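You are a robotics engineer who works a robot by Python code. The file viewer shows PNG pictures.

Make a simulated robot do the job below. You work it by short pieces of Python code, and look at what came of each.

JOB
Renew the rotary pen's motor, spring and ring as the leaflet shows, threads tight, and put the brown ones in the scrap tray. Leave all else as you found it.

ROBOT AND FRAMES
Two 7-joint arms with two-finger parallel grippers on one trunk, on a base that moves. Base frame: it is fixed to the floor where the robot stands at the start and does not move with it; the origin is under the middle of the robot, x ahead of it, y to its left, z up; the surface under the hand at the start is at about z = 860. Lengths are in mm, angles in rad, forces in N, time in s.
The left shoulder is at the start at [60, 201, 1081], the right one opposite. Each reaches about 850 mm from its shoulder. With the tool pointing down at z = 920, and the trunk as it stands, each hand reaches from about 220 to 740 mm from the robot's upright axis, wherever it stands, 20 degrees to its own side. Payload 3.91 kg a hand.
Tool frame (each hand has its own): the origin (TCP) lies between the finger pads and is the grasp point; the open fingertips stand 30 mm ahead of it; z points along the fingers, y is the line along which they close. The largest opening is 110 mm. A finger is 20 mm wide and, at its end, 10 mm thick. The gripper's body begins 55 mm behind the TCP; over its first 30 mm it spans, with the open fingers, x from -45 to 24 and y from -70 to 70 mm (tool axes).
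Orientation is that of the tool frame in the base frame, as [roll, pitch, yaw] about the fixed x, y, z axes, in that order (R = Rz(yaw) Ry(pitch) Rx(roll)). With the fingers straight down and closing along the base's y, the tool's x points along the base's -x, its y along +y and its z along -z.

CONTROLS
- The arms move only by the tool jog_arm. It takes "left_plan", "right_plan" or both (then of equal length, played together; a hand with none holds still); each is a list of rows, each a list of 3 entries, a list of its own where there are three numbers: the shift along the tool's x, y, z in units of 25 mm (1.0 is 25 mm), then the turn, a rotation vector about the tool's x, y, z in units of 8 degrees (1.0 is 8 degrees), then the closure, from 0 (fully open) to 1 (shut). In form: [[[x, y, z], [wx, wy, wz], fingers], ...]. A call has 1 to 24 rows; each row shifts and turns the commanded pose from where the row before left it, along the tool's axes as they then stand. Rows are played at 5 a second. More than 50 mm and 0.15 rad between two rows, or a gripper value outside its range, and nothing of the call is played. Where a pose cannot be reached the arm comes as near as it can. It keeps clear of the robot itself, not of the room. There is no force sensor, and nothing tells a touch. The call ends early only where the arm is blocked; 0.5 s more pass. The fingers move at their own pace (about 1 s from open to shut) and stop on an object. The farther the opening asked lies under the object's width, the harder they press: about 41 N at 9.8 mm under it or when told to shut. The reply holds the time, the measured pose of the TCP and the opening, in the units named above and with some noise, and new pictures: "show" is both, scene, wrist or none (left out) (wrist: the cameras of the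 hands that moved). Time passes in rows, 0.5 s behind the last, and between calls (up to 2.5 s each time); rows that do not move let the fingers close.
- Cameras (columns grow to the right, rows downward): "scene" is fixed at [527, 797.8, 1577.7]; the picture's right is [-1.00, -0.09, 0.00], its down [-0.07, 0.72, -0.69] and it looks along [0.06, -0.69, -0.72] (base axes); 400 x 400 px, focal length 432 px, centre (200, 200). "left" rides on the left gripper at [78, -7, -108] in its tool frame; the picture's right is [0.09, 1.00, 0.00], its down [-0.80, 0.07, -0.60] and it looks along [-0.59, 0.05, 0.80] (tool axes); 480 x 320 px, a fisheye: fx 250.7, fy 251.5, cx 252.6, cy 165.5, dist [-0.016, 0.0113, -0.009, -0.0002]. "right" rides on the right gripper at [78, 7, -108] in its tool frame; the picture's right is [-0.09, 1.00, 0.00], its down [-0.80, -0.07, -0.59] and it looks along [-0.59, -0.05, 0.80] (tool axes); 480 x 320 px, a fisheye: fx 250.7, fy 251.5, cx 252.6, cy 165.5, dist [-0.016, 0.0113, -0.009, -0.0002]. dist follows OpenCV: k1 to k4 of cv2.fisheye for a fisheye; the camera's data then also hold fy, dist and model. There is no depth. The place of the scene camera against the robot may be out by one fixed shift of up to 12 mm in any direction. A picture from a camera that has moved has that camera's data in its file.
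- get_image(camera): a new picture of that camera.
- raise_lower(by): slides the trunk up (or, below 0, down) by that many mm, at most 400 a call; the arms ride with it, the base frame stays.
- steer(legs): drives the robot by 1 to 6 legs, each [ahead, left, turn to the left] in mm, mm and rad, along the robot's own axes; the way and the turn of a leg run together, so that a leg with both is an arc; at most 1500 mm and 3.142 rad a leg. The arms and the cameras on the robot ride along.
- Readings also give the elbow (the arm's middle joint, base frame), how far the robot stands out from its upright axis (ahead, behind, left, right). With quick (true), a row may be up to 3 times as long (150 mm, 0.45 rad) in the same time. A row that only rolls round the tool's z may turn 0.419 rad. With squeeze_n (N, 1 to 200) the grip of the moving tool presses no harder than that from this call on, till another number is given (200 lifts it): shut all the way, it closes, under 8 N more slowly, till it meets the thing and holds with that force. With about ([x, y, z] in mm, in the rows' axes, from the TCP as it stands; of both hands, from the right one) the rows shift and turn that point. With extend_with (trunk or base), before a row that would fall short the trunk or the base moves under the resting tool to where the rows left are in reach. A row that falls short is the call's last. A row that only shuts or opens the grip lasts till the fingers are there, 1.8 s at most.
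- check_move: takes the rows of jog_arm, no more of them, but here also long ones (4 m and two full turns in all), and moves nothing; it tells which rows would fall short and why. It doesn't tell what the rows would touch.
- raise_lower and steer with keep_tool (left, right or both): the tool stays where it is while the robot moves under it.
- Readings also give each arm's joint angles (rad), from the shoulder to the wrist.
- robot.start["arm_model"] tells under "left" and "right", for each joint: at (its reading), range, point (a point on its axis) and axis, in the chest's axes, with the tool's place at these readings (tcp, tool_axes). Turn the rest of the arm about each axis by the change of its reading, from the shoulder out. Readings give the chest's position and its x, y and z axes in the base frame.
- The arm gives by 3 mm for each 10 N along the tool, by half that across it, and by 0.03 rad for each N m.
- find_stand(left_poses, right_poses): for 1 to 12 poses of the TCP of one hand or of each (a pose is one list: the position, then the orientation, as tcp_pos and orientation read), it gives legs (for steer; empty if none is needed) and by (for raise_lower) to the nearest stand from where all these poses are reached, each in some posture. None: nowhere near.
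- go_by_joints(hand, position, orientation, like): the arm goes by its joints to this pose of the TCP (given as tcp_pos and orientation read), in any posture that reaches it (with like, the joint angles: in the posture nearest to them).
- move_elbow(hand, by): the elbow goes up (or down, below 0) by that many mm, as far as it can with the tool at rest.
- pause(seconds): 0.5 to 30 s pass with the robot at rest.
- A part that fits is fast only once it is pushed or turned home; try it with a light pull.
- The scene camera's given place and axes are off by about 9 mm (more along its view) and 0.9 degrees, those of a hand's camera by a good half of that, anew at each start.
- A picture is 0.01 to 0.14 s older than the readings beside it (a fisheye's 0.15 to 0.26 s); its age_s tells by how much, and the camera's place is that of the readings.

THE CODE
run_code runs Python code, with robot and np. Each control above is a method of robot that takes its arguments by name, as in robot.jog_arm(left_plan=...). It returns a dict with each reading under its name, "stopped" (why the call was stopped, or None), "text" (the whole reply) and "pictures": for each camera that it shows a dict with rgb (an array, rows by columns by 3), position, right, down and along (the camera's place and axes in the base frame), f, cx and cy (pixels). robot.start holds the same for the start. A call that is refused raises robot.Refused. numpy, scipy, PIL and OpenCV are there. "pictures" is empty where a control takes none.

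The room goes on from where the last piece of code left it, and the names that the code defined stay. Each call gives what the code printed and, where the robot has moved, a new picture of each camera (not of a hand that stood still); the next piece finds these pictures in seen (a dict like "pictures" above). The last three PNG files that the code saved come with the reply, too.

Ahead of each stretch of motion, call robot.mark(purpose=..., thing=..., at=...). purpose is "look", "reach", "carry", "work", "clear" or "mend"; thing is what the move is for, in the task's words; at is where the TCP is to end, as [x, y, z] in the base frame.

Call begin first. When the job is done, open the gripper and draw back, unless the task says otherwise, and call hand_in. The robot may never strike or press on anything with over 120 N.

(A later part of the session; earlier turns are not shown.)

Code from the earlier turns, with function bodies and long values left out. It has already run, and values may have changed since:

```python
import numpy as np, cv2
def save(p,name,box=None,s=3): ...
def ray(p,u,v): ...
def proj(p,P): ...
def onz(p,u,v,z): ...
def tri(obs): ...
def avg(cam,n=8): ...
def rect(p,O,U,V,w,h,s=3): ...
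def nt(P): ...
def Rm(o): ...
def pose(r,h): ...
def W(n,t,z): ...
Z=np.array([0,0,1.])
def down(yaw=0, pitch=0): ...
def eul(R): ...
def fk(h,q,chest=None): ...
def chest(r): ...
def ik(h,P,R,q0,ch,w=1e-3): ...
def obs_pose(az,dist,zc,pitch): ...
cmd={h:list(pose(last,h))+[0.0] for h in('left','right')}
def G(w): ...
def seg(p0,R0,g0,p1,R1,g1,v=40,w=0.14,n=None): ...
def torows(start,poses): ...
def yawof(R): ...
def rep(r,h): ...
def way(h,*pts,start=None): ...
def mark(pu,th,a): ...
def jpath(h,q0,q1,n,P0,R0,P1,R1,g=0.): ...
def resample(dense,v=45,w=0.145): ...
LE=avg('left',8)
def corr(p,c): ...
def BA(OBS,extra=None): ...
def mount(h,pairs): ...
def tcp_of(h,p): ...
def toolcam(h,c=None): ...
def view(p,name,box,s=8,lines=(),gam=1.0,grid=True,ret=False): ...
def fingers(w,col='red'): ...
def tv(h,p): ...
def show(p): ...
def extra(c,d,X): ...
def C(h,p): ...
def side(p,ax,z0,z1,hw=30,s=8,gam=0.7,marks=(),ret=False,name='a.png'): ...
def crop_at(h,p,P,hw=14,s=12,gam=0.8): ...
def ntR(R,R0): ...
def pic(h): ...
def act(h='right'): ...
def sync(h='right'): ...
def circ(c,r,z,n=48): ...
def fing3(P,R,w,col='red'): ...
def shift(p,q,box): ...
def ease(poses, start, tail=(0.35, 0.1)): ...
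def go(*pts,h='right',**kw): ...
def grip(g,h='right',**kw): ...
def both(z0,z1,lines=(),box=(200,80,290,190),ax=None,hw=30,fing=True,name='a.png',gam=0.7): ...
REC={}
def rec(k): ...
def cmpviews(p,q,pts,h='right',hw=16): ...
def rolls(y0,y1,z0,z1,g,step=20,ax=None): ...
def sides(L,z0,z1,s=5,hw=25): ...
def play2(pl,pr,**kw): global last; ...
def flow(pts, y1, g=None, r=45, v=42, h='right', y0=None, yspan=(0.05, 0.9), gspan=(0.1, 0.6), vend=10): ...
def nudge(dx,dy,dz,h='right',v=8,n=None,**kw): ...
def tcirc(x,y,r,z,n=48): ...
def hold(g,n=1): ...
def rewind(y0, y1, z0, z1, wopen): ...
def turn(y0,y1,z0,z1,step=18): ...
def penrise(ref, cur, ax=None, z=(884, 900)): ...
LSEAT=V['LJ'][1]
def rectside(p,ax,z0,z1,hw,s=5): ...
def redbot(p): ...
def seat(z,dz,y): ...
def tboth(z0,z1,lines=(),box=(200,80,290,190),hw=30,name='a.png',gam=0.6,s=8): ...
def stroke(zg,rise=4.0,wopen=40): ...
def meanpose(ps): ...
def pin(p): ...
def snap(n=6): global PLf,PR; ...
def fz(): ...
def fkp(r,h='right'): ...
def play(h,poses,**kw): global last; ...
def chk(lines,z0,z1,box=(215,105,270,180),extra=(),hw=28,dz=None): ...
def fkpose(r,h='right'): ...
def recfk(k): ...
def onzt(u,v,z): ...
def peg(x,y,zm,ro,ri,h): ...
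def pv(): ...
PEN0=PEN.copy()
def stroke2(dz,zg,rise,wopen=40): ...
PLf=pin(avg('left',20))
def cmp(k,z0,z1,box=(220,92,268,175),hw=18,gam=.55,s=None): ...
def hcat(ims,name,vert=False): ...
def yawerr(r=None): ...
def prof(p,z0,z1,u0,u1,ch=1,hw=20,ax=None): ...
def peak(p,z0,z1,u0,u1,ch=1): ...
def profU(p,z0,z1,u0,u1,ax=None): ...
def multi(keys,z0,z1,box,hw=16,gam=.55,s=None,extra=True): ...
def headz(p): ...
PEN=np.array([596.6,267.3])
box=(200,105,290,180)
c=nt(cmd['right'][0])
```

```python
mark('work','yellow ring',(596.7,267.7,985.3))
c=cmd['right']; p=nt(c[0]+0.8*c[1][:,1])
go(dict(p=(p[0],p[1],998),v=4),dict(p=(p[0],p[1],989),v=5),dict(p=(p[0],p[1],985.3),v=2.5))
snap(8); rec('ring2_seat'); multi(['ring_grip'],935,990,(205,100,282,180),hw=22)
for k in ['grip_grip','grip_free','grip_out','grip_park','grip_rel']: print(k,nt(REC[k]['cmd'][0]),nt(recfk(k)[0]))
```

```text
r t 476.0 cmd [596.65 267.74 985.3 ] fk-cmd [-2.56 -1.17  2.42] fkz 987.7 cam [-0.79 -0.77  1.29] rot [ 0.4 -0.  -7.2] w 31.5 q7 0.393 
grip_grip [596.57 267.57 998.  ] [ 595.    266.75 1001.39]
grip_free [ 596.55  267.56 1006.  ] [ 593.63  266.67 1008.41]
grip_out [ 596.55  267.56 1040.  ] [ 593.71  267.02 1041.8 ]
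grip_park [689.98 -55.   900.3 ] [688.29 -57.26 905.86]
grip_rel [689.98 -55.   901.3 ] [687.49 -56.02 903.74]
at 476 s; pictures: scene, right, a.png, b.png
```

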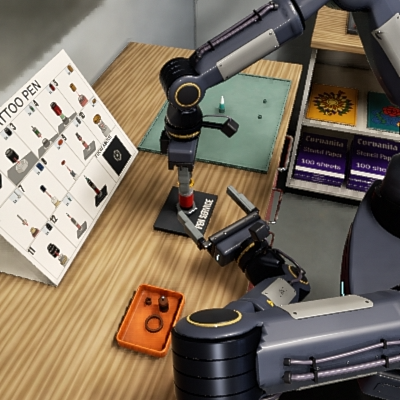

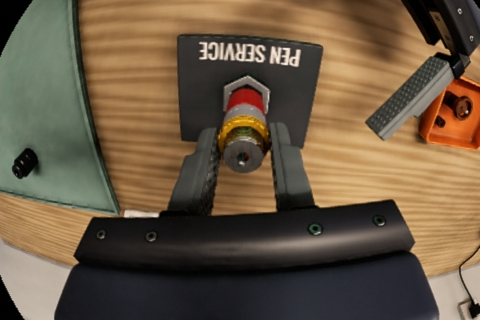

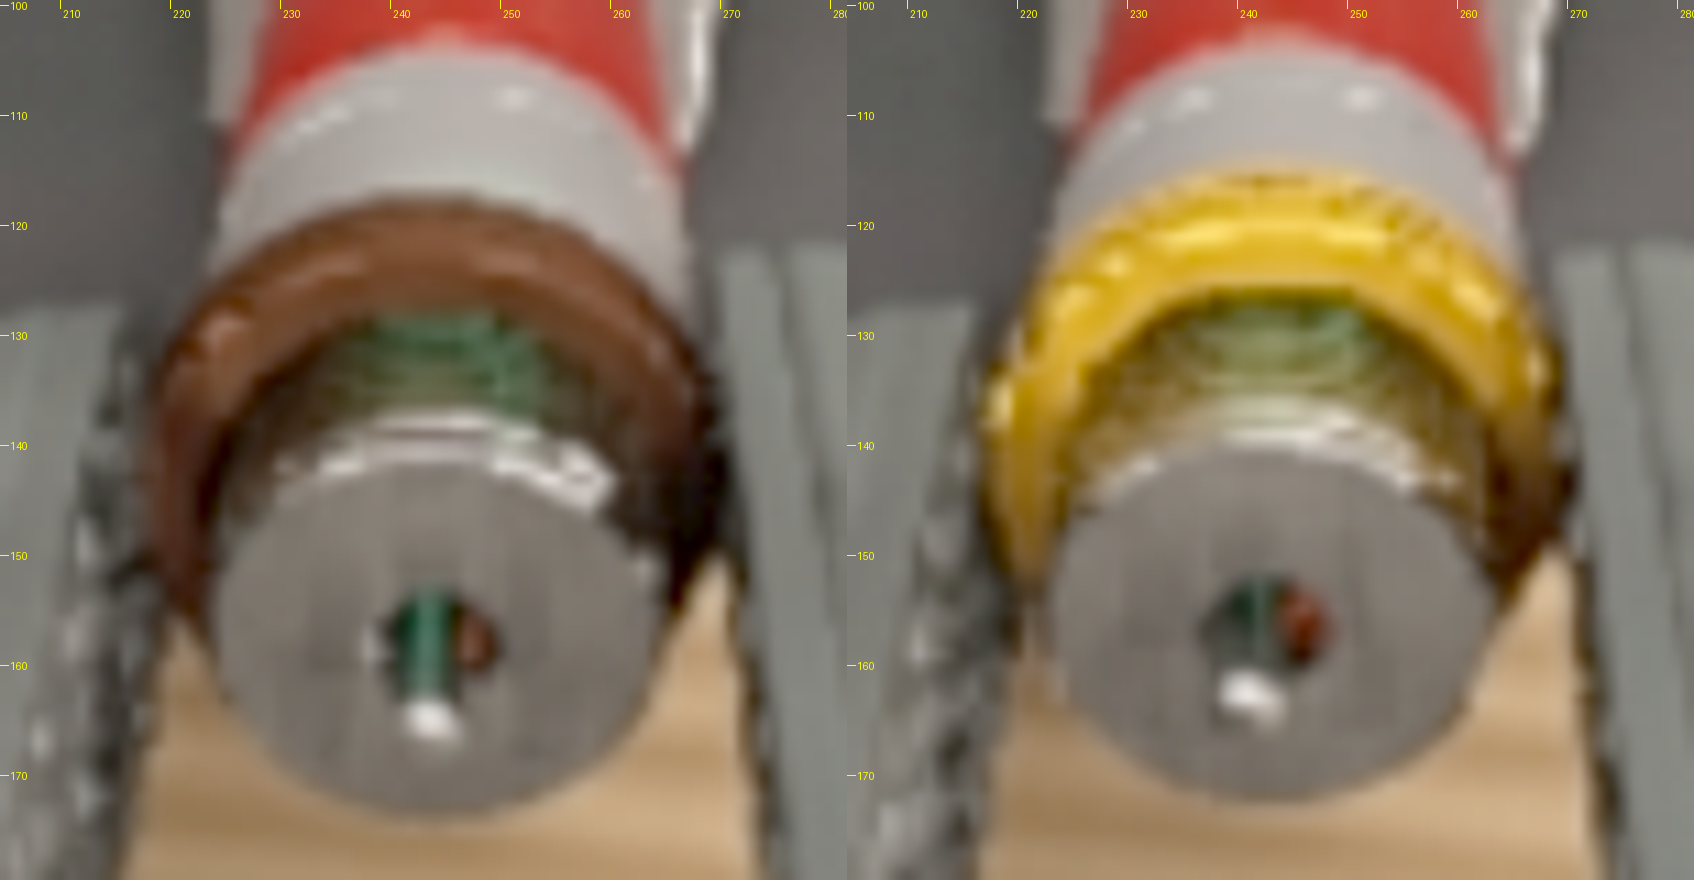

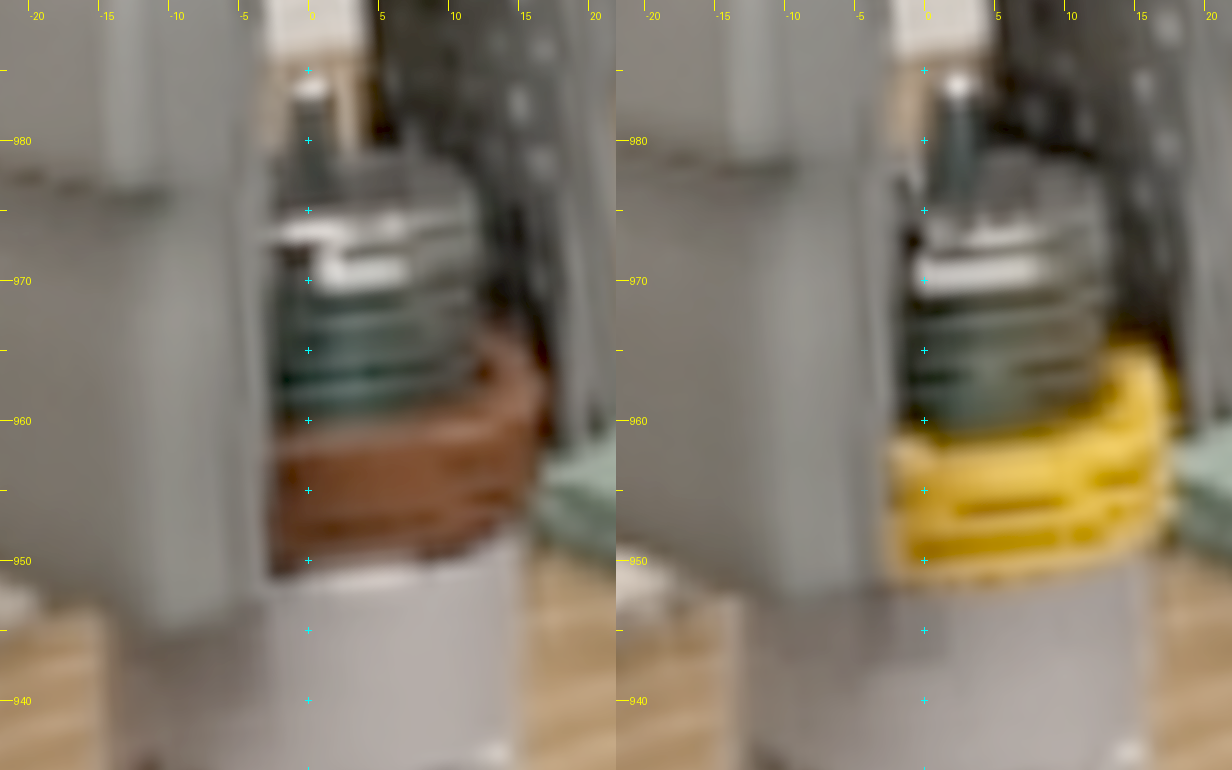

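```python
c=nt(cmd['right'][0])
mark('clear','yellow ring',(c[0],c[1],1030))
play('right',[(cmd['right'][0]+0.8*Z,cmd['right'][1],G(48))])
mark('reach','black grip',(690,-55,904))
play('right',flow([(c[0],c[1],1054),(690.5,-55,1000),(690.5,-55,904.3)],110,r=28,yspan=(0.15,0.78),vend=7))
snap(8)
box=(205,100,285,195)
hcat([view(REC[k]['R'],'',box,6,gam=.45,ret=True) for k in ('grip_grip','grip_park','grip_rel')]+[view(PR,'',box,6,gam=.45,ret=True)],'a.png')
hcat([side(C('left',x),PEN0,915,995,20,11,.7,ret=True) for x in (REC['grip_out']['L'],PLf)],'b.png'); LRING=PLf
```

```text
r t 476.8 cmd [596.65 267.74 986.1 ] fk-cmd [-3.34 -0.99 -0.2 ] fkz 985.9 cam [-0.51 -0.87 -1.28] rot [ 0.4 -6.6 -5.2] w 47.6 q7 0.396 
r t 481.9 cmd [690.48 -55.   904.3 ] fk-cmd [-3.85  0.5   1.23] fkz 905.5 cam [-2.36  0.15 -0.67] rot [ 5.3 -0.2 -8.2] w 47.6 q7 -1.953
at 482 s; pictures: scene, right, a.png, b.png
```

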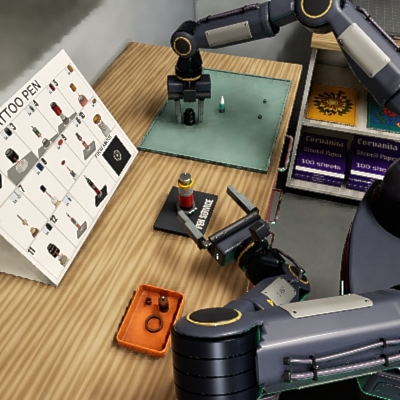

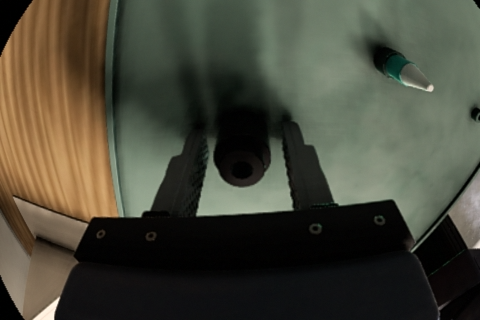

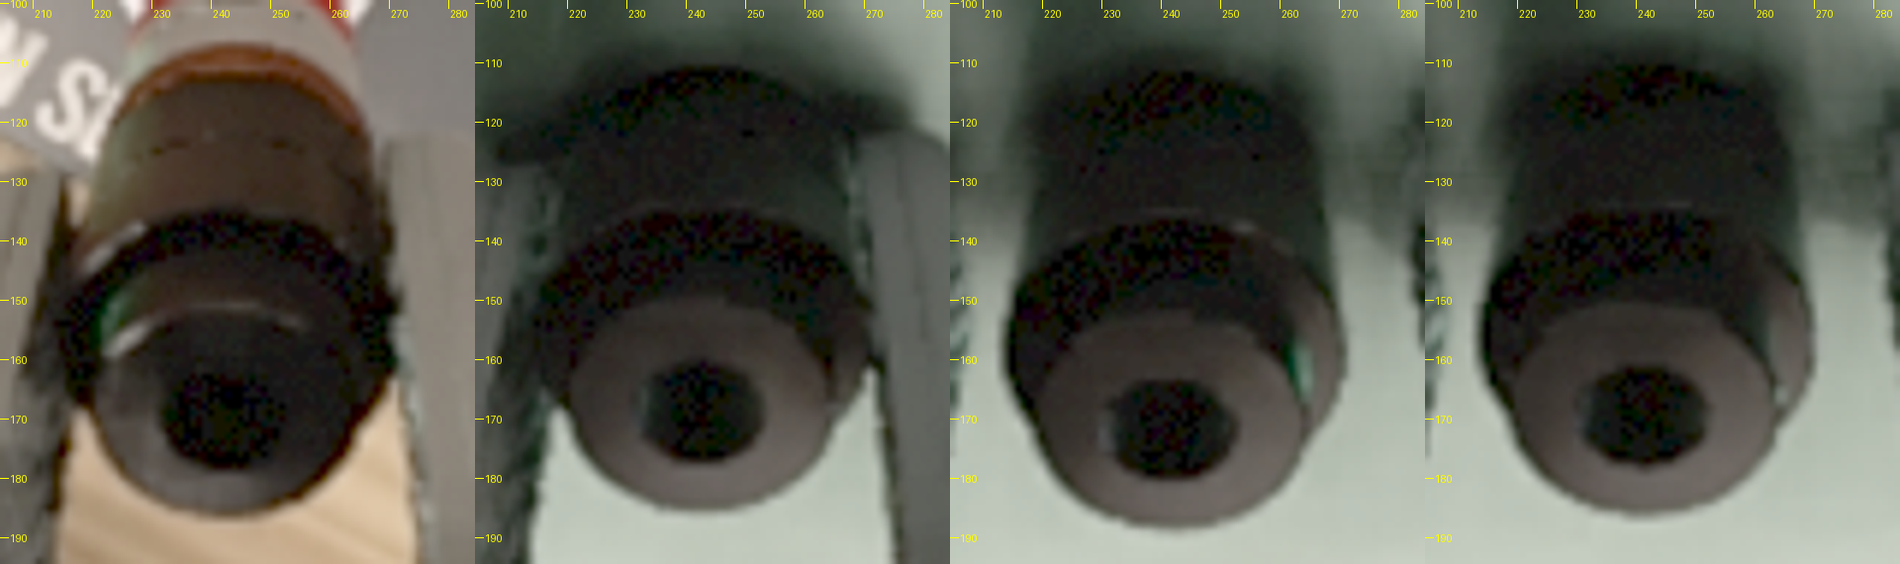

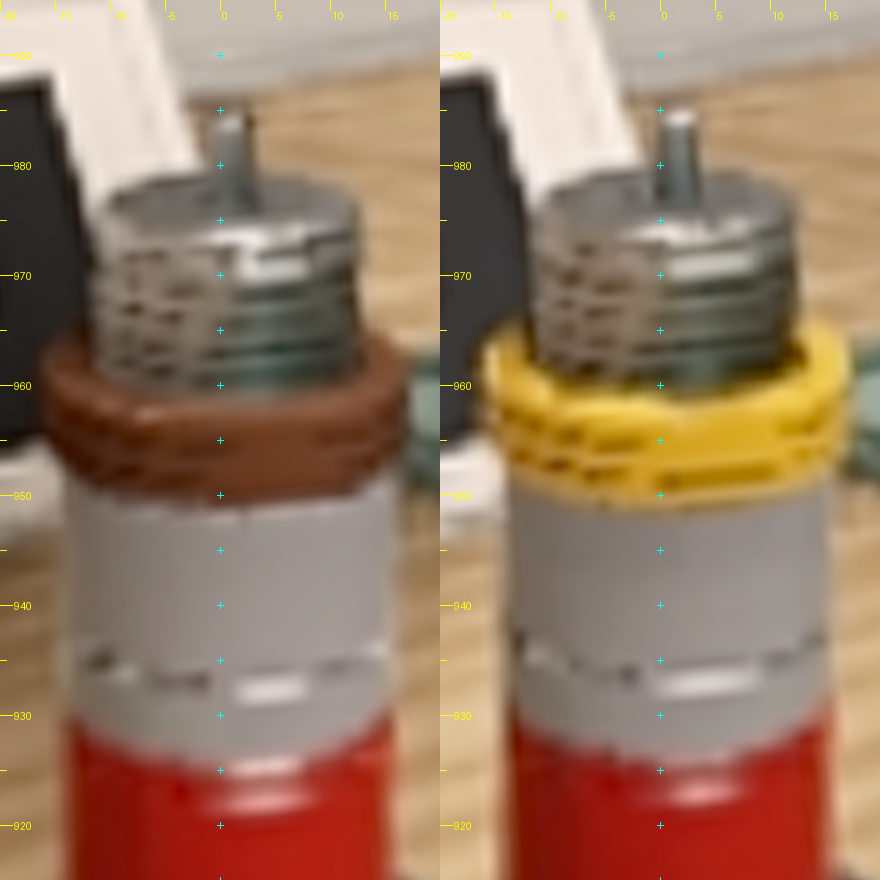

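```python
grip(1.0,squeeze_n=200)
c=nt(cmd['right'][0])
mark('carry','black grip',(596.5,267.4,1003))
play('right',flow([(c[0],c[1],1020),(596.5,267.4,1066),(596.5,267.4,1018.5)],205,r=30,yspan=(0.2,0.85),vend=6))
snap(8); rec('grip2_above'); multi(['grip_free','grip_out'],945,1015,(208,95,280,195),hw=22,gam=.45)
```

```text
r t 482.9 cmd [690.48 -55.   904.3 ] fk-cmd [-2.94  0.69  1.18] fkz 905.5 cam [-0.93  1.34 -0.52] rot [-3.3 -0.2 -0.7] w 31.5 q7 -1.955 
r t 487.1 cmd [ 596.48  267.39 1018.5 ] fk-cmd [-2.78 -0.51  0.04] fkz 1018.5 cam [-1.45 -0.88 -0.83] rot [ 1.8 -0.3 -7.3] w 31.5 q7 -2.763
at 487 s; pictures: scene, right, a.png, b.png
```

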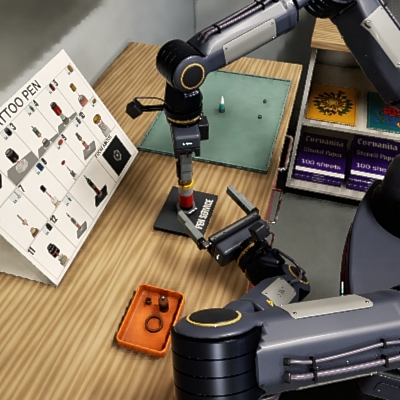

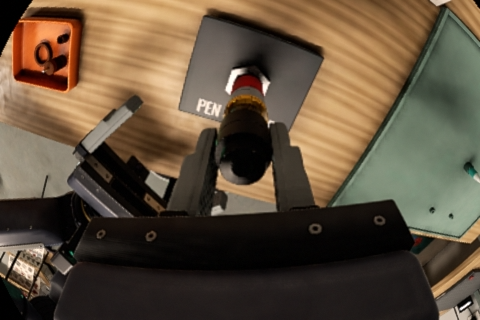

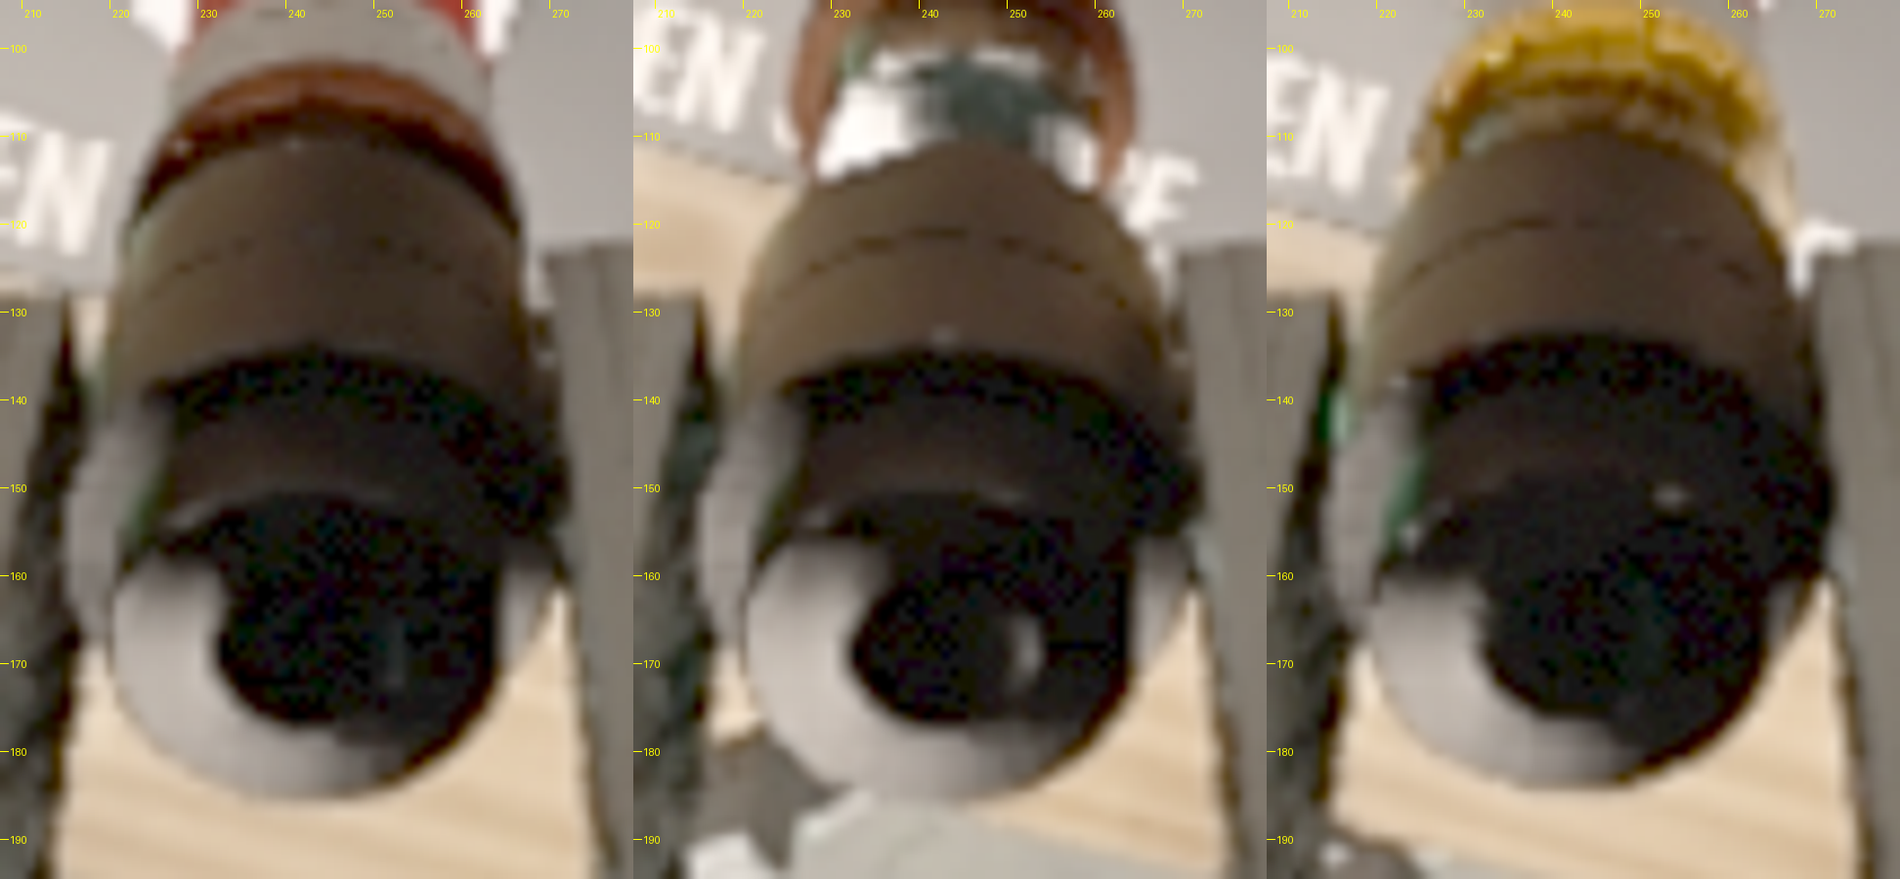

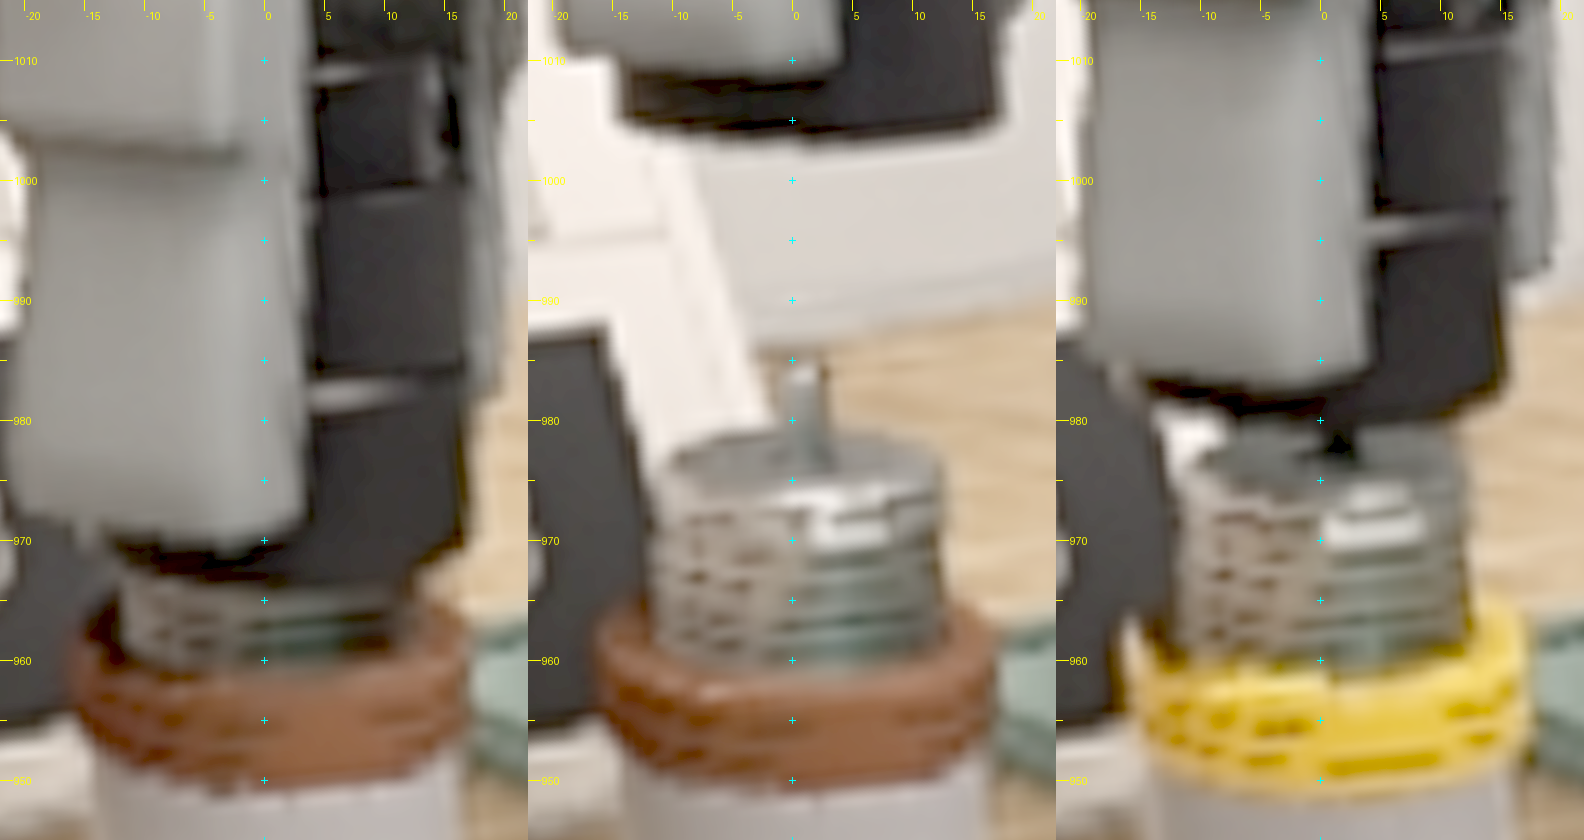

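```python
nudge(-1.0,0.6,-2.5,n=2); nudge(0,0,-10,v=3)
snap(8); multi(['grip_grip','grip_free'],945,1015,(208,95,280,195),hw=22,gam=.45)
```

```text
r t 488.3 cmd [ 595.81  266.42 1016.  ] fk-cmd [-3.16 -1.03  0.03] fkz 1016.0 cam [-1.83  0.01 -0.45] rot [ 2.8 -1.9 -8. ] w 31.5 q7 -2.761 
r t 489.6 cmd [ 595.79  266.41 1006.  ] fk-cmd [-3.07 -0.79 -0.53] fkz 1005.5 cam [ 0.04 -0.01 -0.95] rot [ 2.   0.2 -8.7] w 31.5 q7 -2.754
at 490 s; pictures: scene, right, a.png, b.png
```

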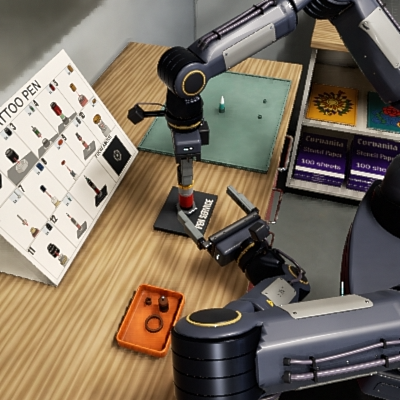

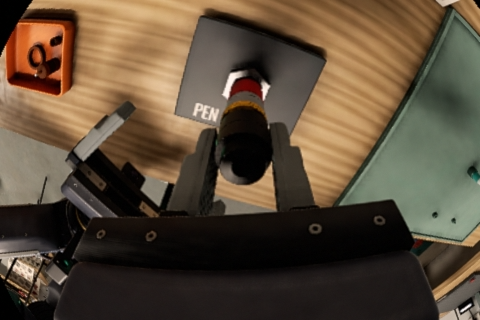

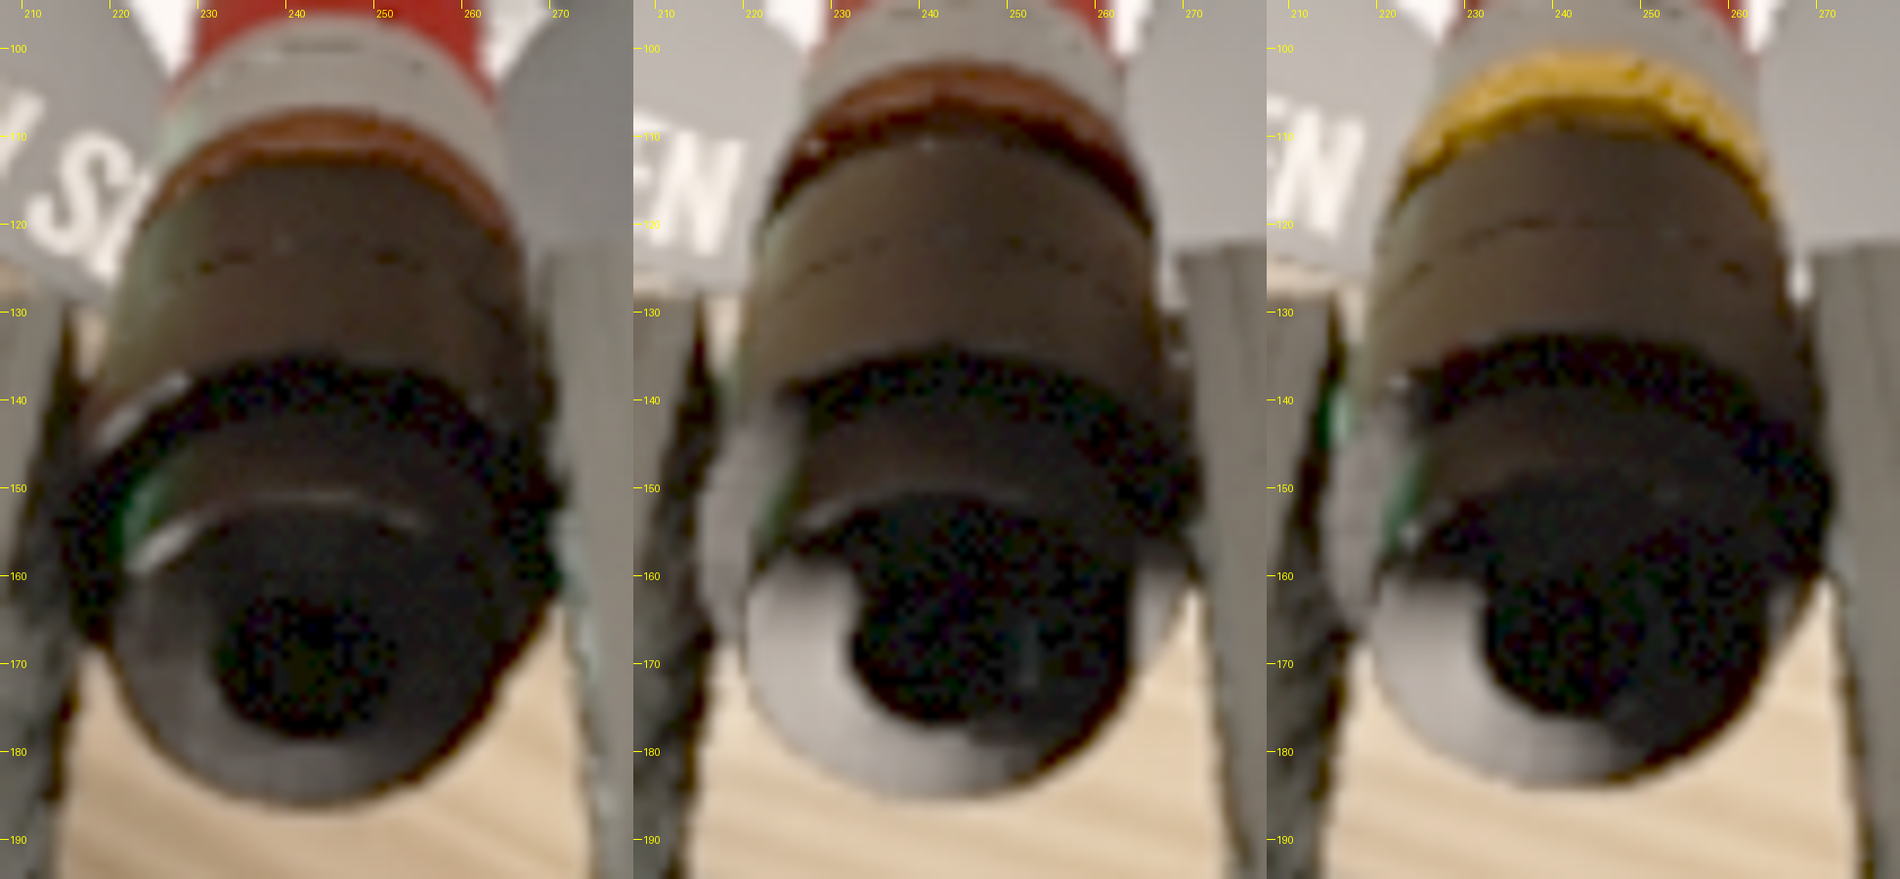

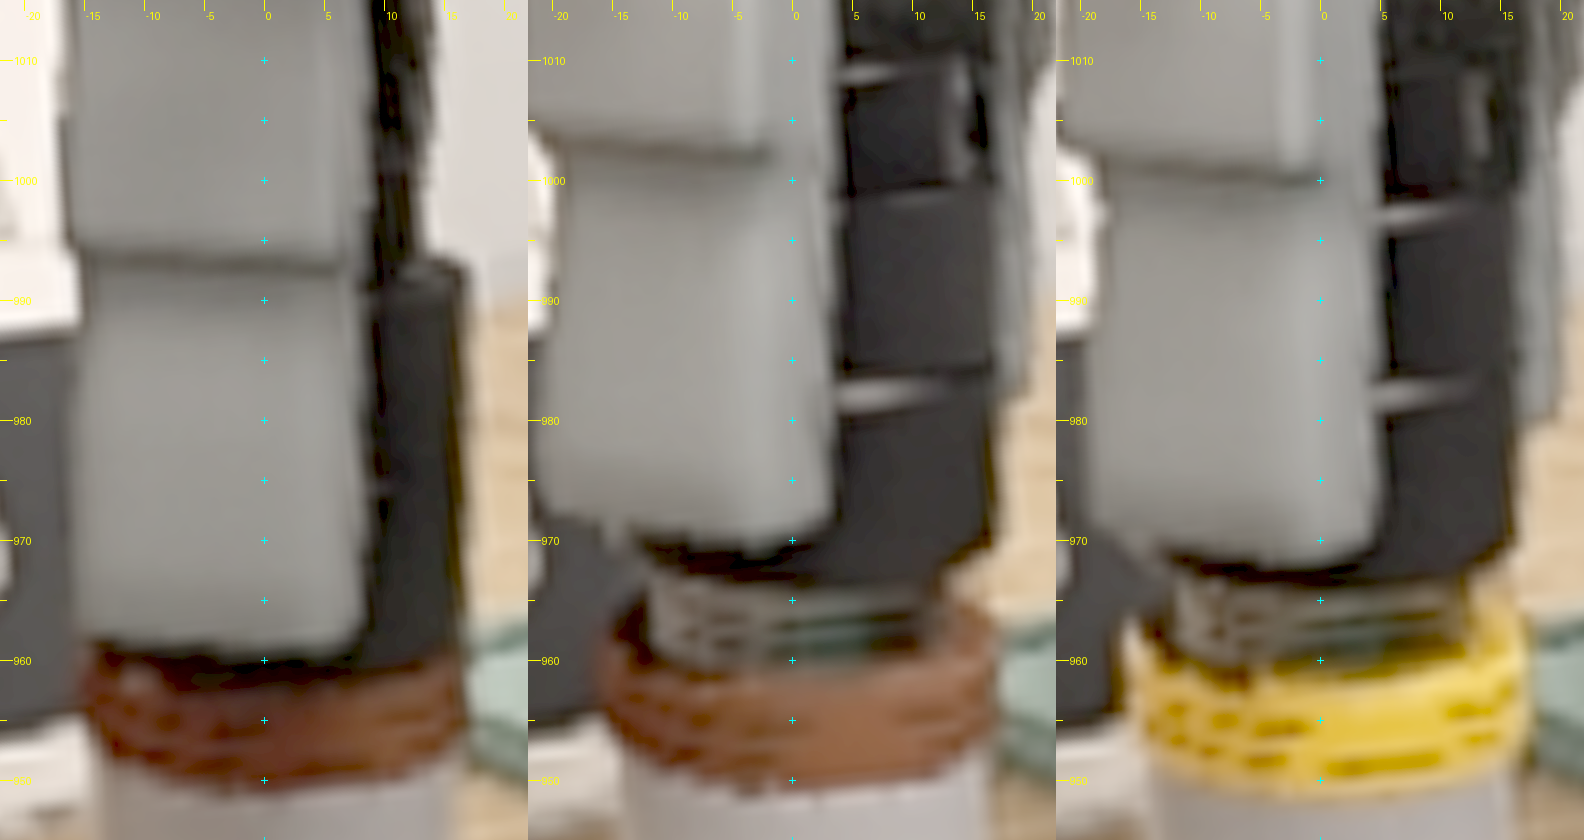

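```python
nudge(0,0,-6.8,v=2.5)
snap(8); G0=PLf
c=cmd['right']; PEN=nt(c[0]+0.9*c[1][:,0])[:2]; print(PEN)
mark('work','black grip',(*PEN,998.3))
ps=turn(205,-150,999.2,998.3,step=18)
ps=[(p-0.9*R[:,0],R,g) for p,R,g in ps]
play('right',ps)
snap(8); G1=PLf
hcat([side(C('left',x),PEN0,945,1012,20,12,.5,ret=True) for x in (LSEAT,REC['grip_grip']['L'],G0,G1)],'a.png')
for x in (LSEAT,G0,G1): print(peak(x,972,981,6,9))
```

```text
r t 490.7 cmd [595.77 266.4  999.2 ] fk-cmd [-2.21 -0.51  3.26] fkz 1002.5 cam [0.2  0.82 1.44] rot [ 1.7 -1.5 -9.1] w 31.5 q7 -2.752 
[596.59 266.78]
r t 495.3 cmd [595.79 266.32 998.3 ] fk-cmd [-1.95 -0.58  2.9 ] fkz 1001.2 cam [-0.84  0.76  2.41] rot [ 0.3 -0.9  4.4] w 31.5 q7 2.747 
974.15
977.83
977.04
at 495 s; pictures: scene, right, a.png
```

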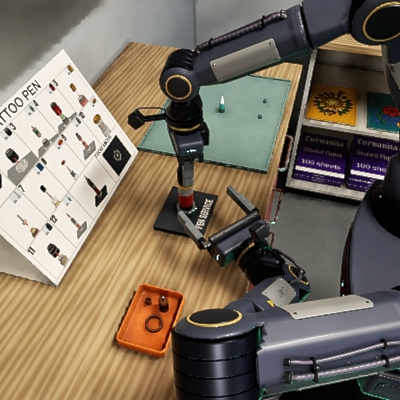

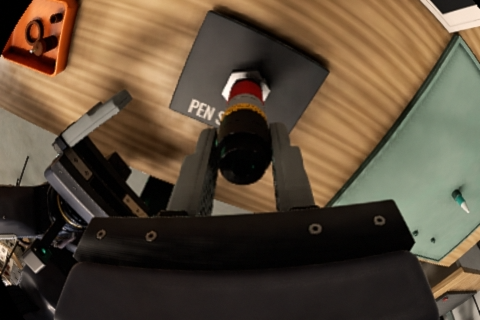

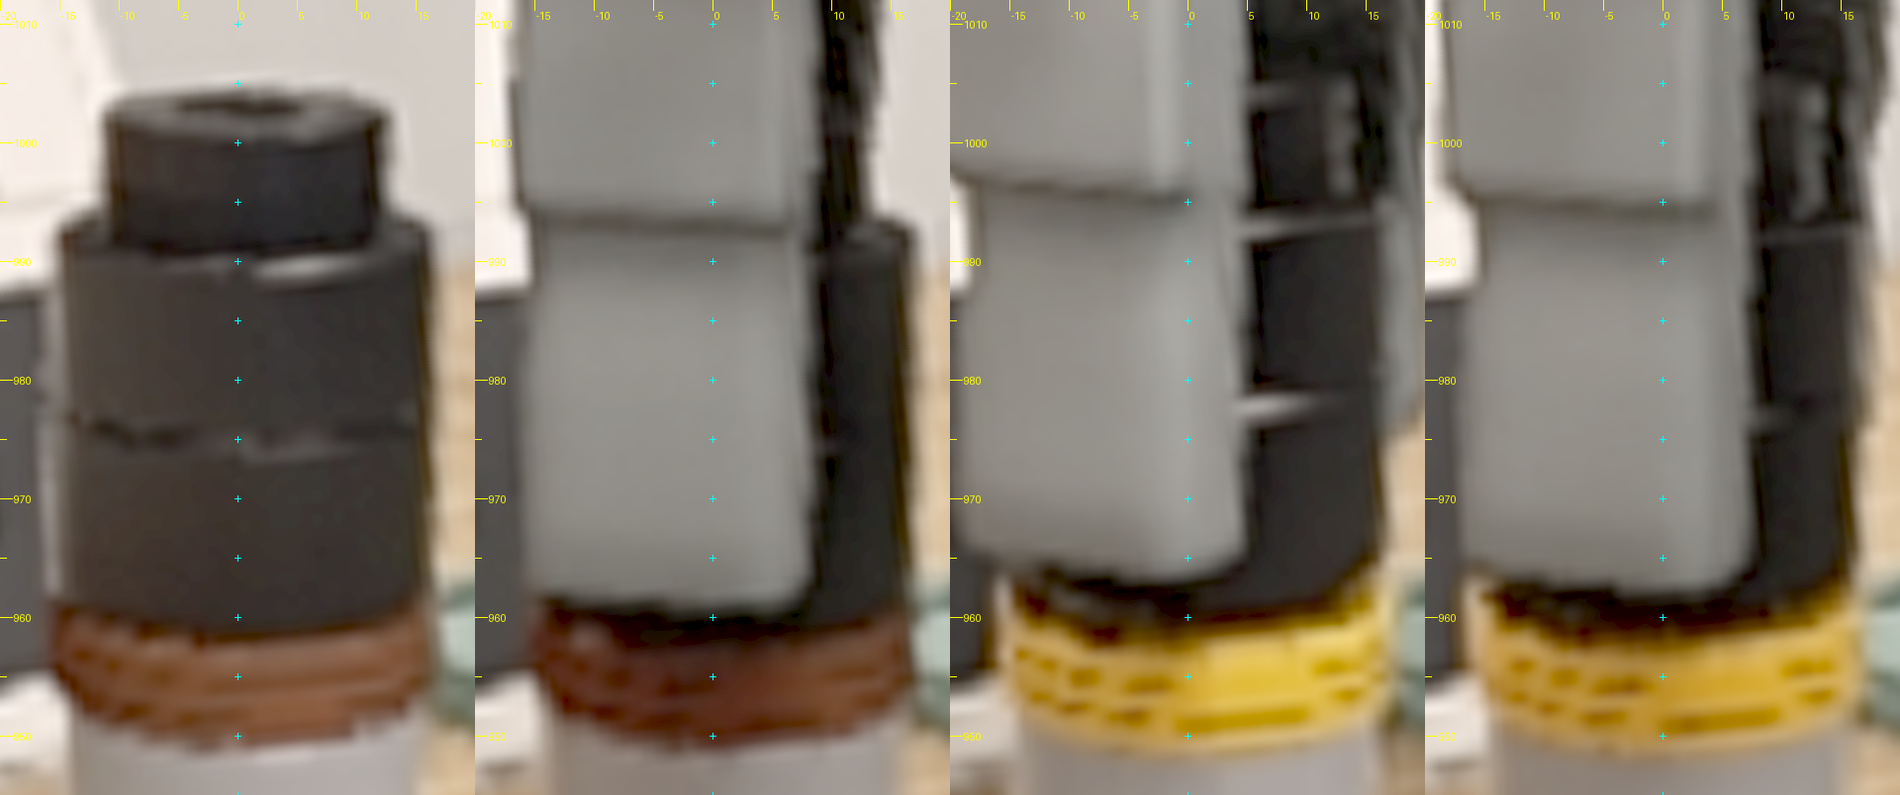

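```python
PEN=np.array([596.55,267.3])
mark('work','black grip',(*PEN,998))
play('right',rewind(-150,205,998.5,1000,43)+turn(205,-150,1000,998.6,step=20))
snap(8); G2=PLf
play('right',rewind(-150,205,998.6,999.5,43)+turn(205,-150,999.5,998.1,step=20))
snap(8); G3=PLf
play('right',rewind(-150,205,998.1,999,43))
snap(8); G4=PLf
hcat([side(C('left',x),PEN0,945,1012,19,10,.5,ret=True) for x in (LSEAT,G1,G2,G3,G4)],'a.png')
for x in (LSEAT,G0,G1,G2,G3,G4): print(peak(x,972,981,7.5,10),peak(x,987,995,7.5,10),peak(x,920,923.8,4.5,7))
```

```text
r t 501.3 cmd [596.53 267.29 999.53] fk-cmd [-2.5   0.45  0.92] fkz 1000.5 cam [-0.31  0.54  0.65] rot [-0.2 -3.6 -2.2] w 31.6 q7 -0.866 
r t 504.4 cmd [596.53 267.29 998.6 ] fk-cmd [-3.03 -0.66  0.69] fkz 999.3 cam [-1.07 -0.48  0.83] rot [-1.9 -5.4  2.1] w 31.6 q7 2.759 
r t 510.9 cmd [596.53 267.29 999.03] fk-cmd [-3.44  0.23  1.26] fkz 1000.3 cam [-0.4  -0.09  1.32] rot [  3.1 -10.6  -1.8] w 31.2 q7 -0.86 
r t 513.9 cmd [596.53 267.29 998.1 ] fk-cmd [-2.75 -0.77  1.06] fkz 999.2 cam [-1.46 -0.23  1.21] rot [-2.4 -4.5 -8.4] w 31.2 q7 2.768 
r t 519.0 cmd [596.53 267.29 999.  ] fk-cmd [-2.28 -0.81  1.65] fkz 1000.6 cam [-0.25 -0.76  0.77] rot [ 4.8 -2.4  2.9] w 31.1 q7 -2.759 
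974.11 989.74 922.51
977.95 992.95 922.79
976.78 991.21 922.74
975.49 990.79 922.73
974.26 989.78 922.71
974.39 989.96 922.78
at 519 s; pictures: scene, right, a.png
```

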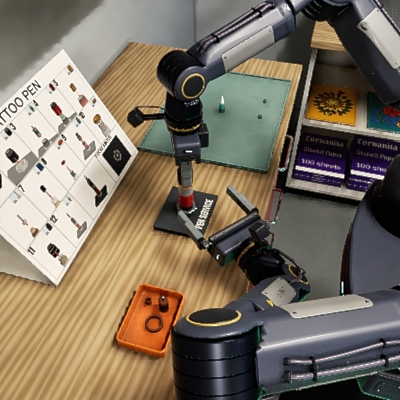

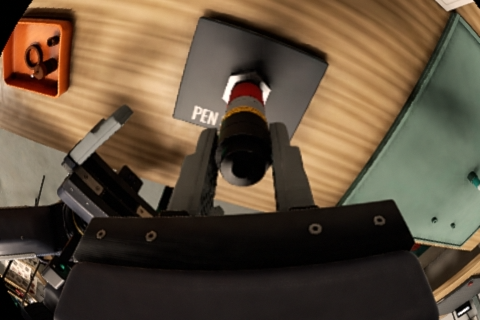

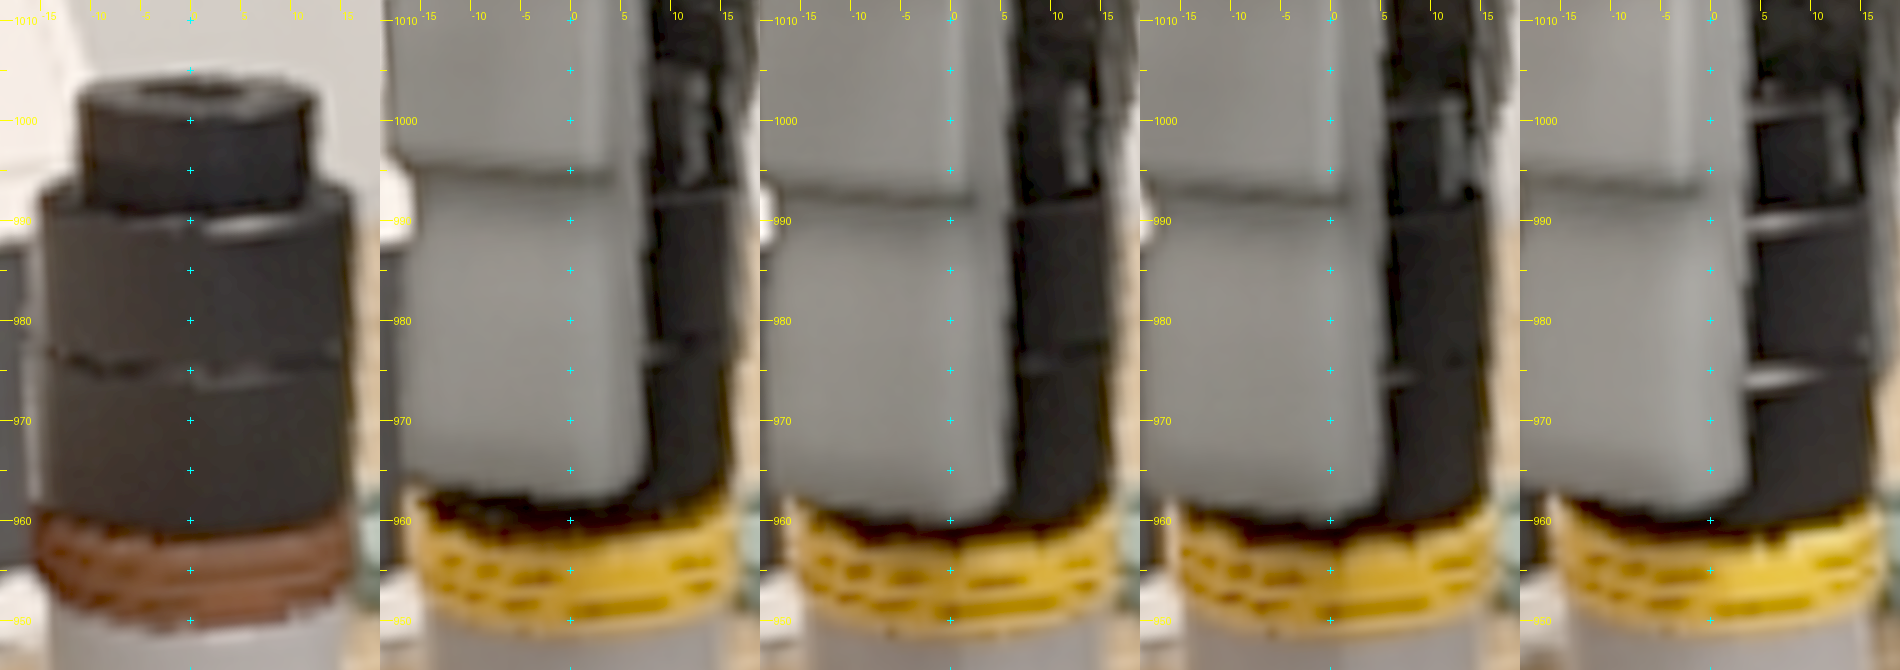

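```python
mark('work','black grip',(*PEN,998.3))
play('right',turn(205,20,999,998.3,step=16))
snap(8); G5=PLf; rec('grip2_tight')
print(peak(G5,972,981,7.5,10),peak(G5,987,995,7.5,10),peak(G5,920,923.8,4.5,7))
mark('clear','black grip',(*PEN,1050))
play('right',hold(G(46)))
for k in ['cart_grip','cart_out','cart_park','cart_rel']: print(k,nt(REC[k]['cmd'][0]),nt(recfk(k)[0]),np.round(np.degrees(np.arctan2(REC[k]['cmd'][1][1,0],REC[k]['cmd'][1][0,0]))+9.73-180)%360)
snap(8); G6=PLf
hcat([side(C('left',x),PEN0,875,1012,22,7,.5,ret=True) for x in (LSEAT,G4,G5,G6)],'a.png')
```

```text
r t 522.2 cmd [596.53 267.29 998.3 ] fk-cmd [-3.7  -0.47  0.58] fkz 998.9 cam [-0.8  -0.38  0.1 ] rot [-2.7 -2.6 17. ] w 31.1 q7 0.176 
974.29 989.83 922.7
r t 523.1 cmd [596.53 267.29 998.3 ] fk-cmd [-3.16 -0.79  0.46] fkz 998.8 cam [-1.68 -0.69  0.03] rot [-1.9 -2.1 -5.2] w 46.2 q7 0.194 
cart_grip [ 596.03  266.79 1034.7 ] [ 594.52  267.21 1037.02] 10.0
cart_out [ 596.25  267.85 1061.5 ] [ 593.78  266.96 1064.13] 115.0
cart_park [ 618.51 -131.12  911.5 ] [ 616.92 -131.82  914.53] 20.0
cart_rel [ 618.51 -131.12  911.5 ] [ 615.33 -131.7   911.69] 20.0
at 523 s; pictures: scene, right, a.png
```

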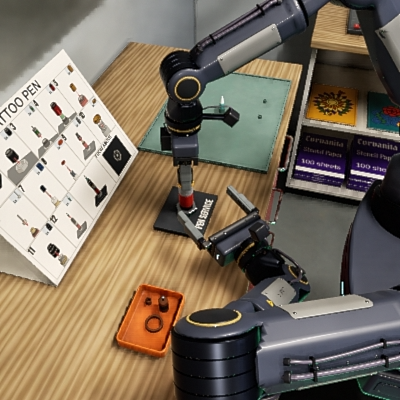

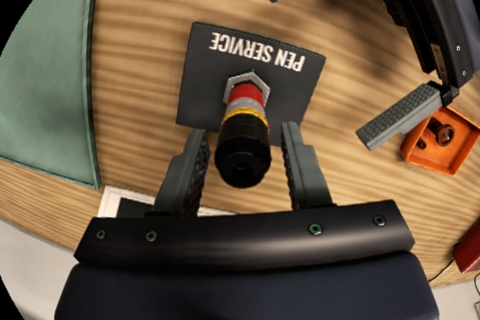

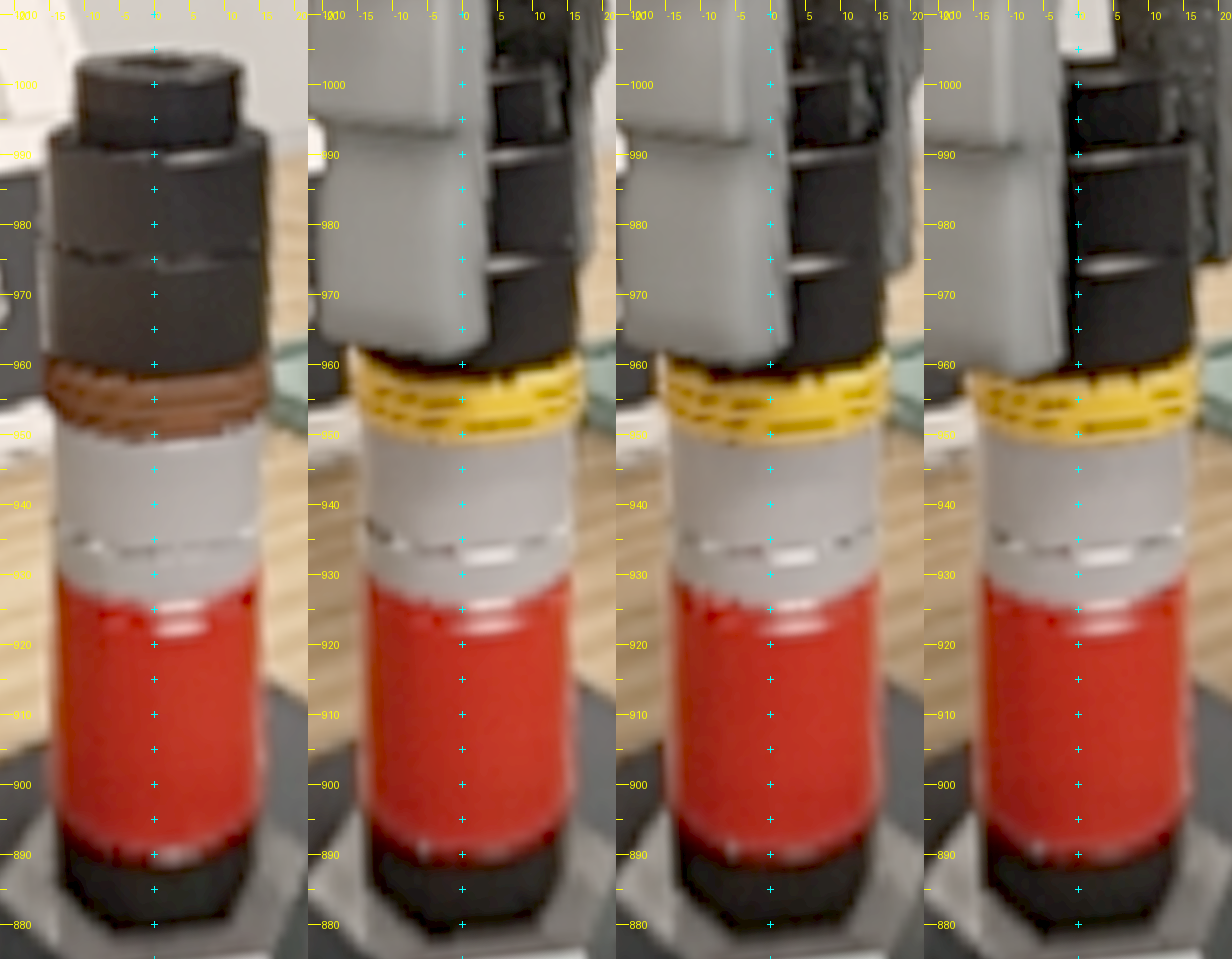

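```python
mark('reach','cartridge',(618.5,-131.1,912.5))
play('right',flow([(*PEN,1070),(618.8,-131.1,1010),(618.8,-131.1,912.8)],110,g=G(30),r=28,yspan=(0.15,0.75),gspan=(0.35,0.6),vend=7))
snap(8)
box=(215,110,275,195)
hcat([view(REC[k]['R'],'',box,6,gam=.55,ret=True) for k in ('cart_grip','cart_out','cart_park','cart_rel')]+[view(PR,'',box,6,gam=.55,ret=True)],'a.png')
hcat([side(C('left',x),PEN0,985,1070,20,10,.6,ret=True) for x in (LE,REC['cart_grip']['L'],REC['cart_out']['L'],PLf)],'b.png'); LGRIP=PLf
```

```text
r t 528.0 cmd [ 618.78 -131.1   912.8 ] fk-cmd [-2.41  0.71  0.99] fkz 913.8 cam [-0.28  0.83  0.38] rot [-0. -3. -4.] w 30.5 q7 -2.121
at 528 s; pictures: scene, right, a.png, b.png
```

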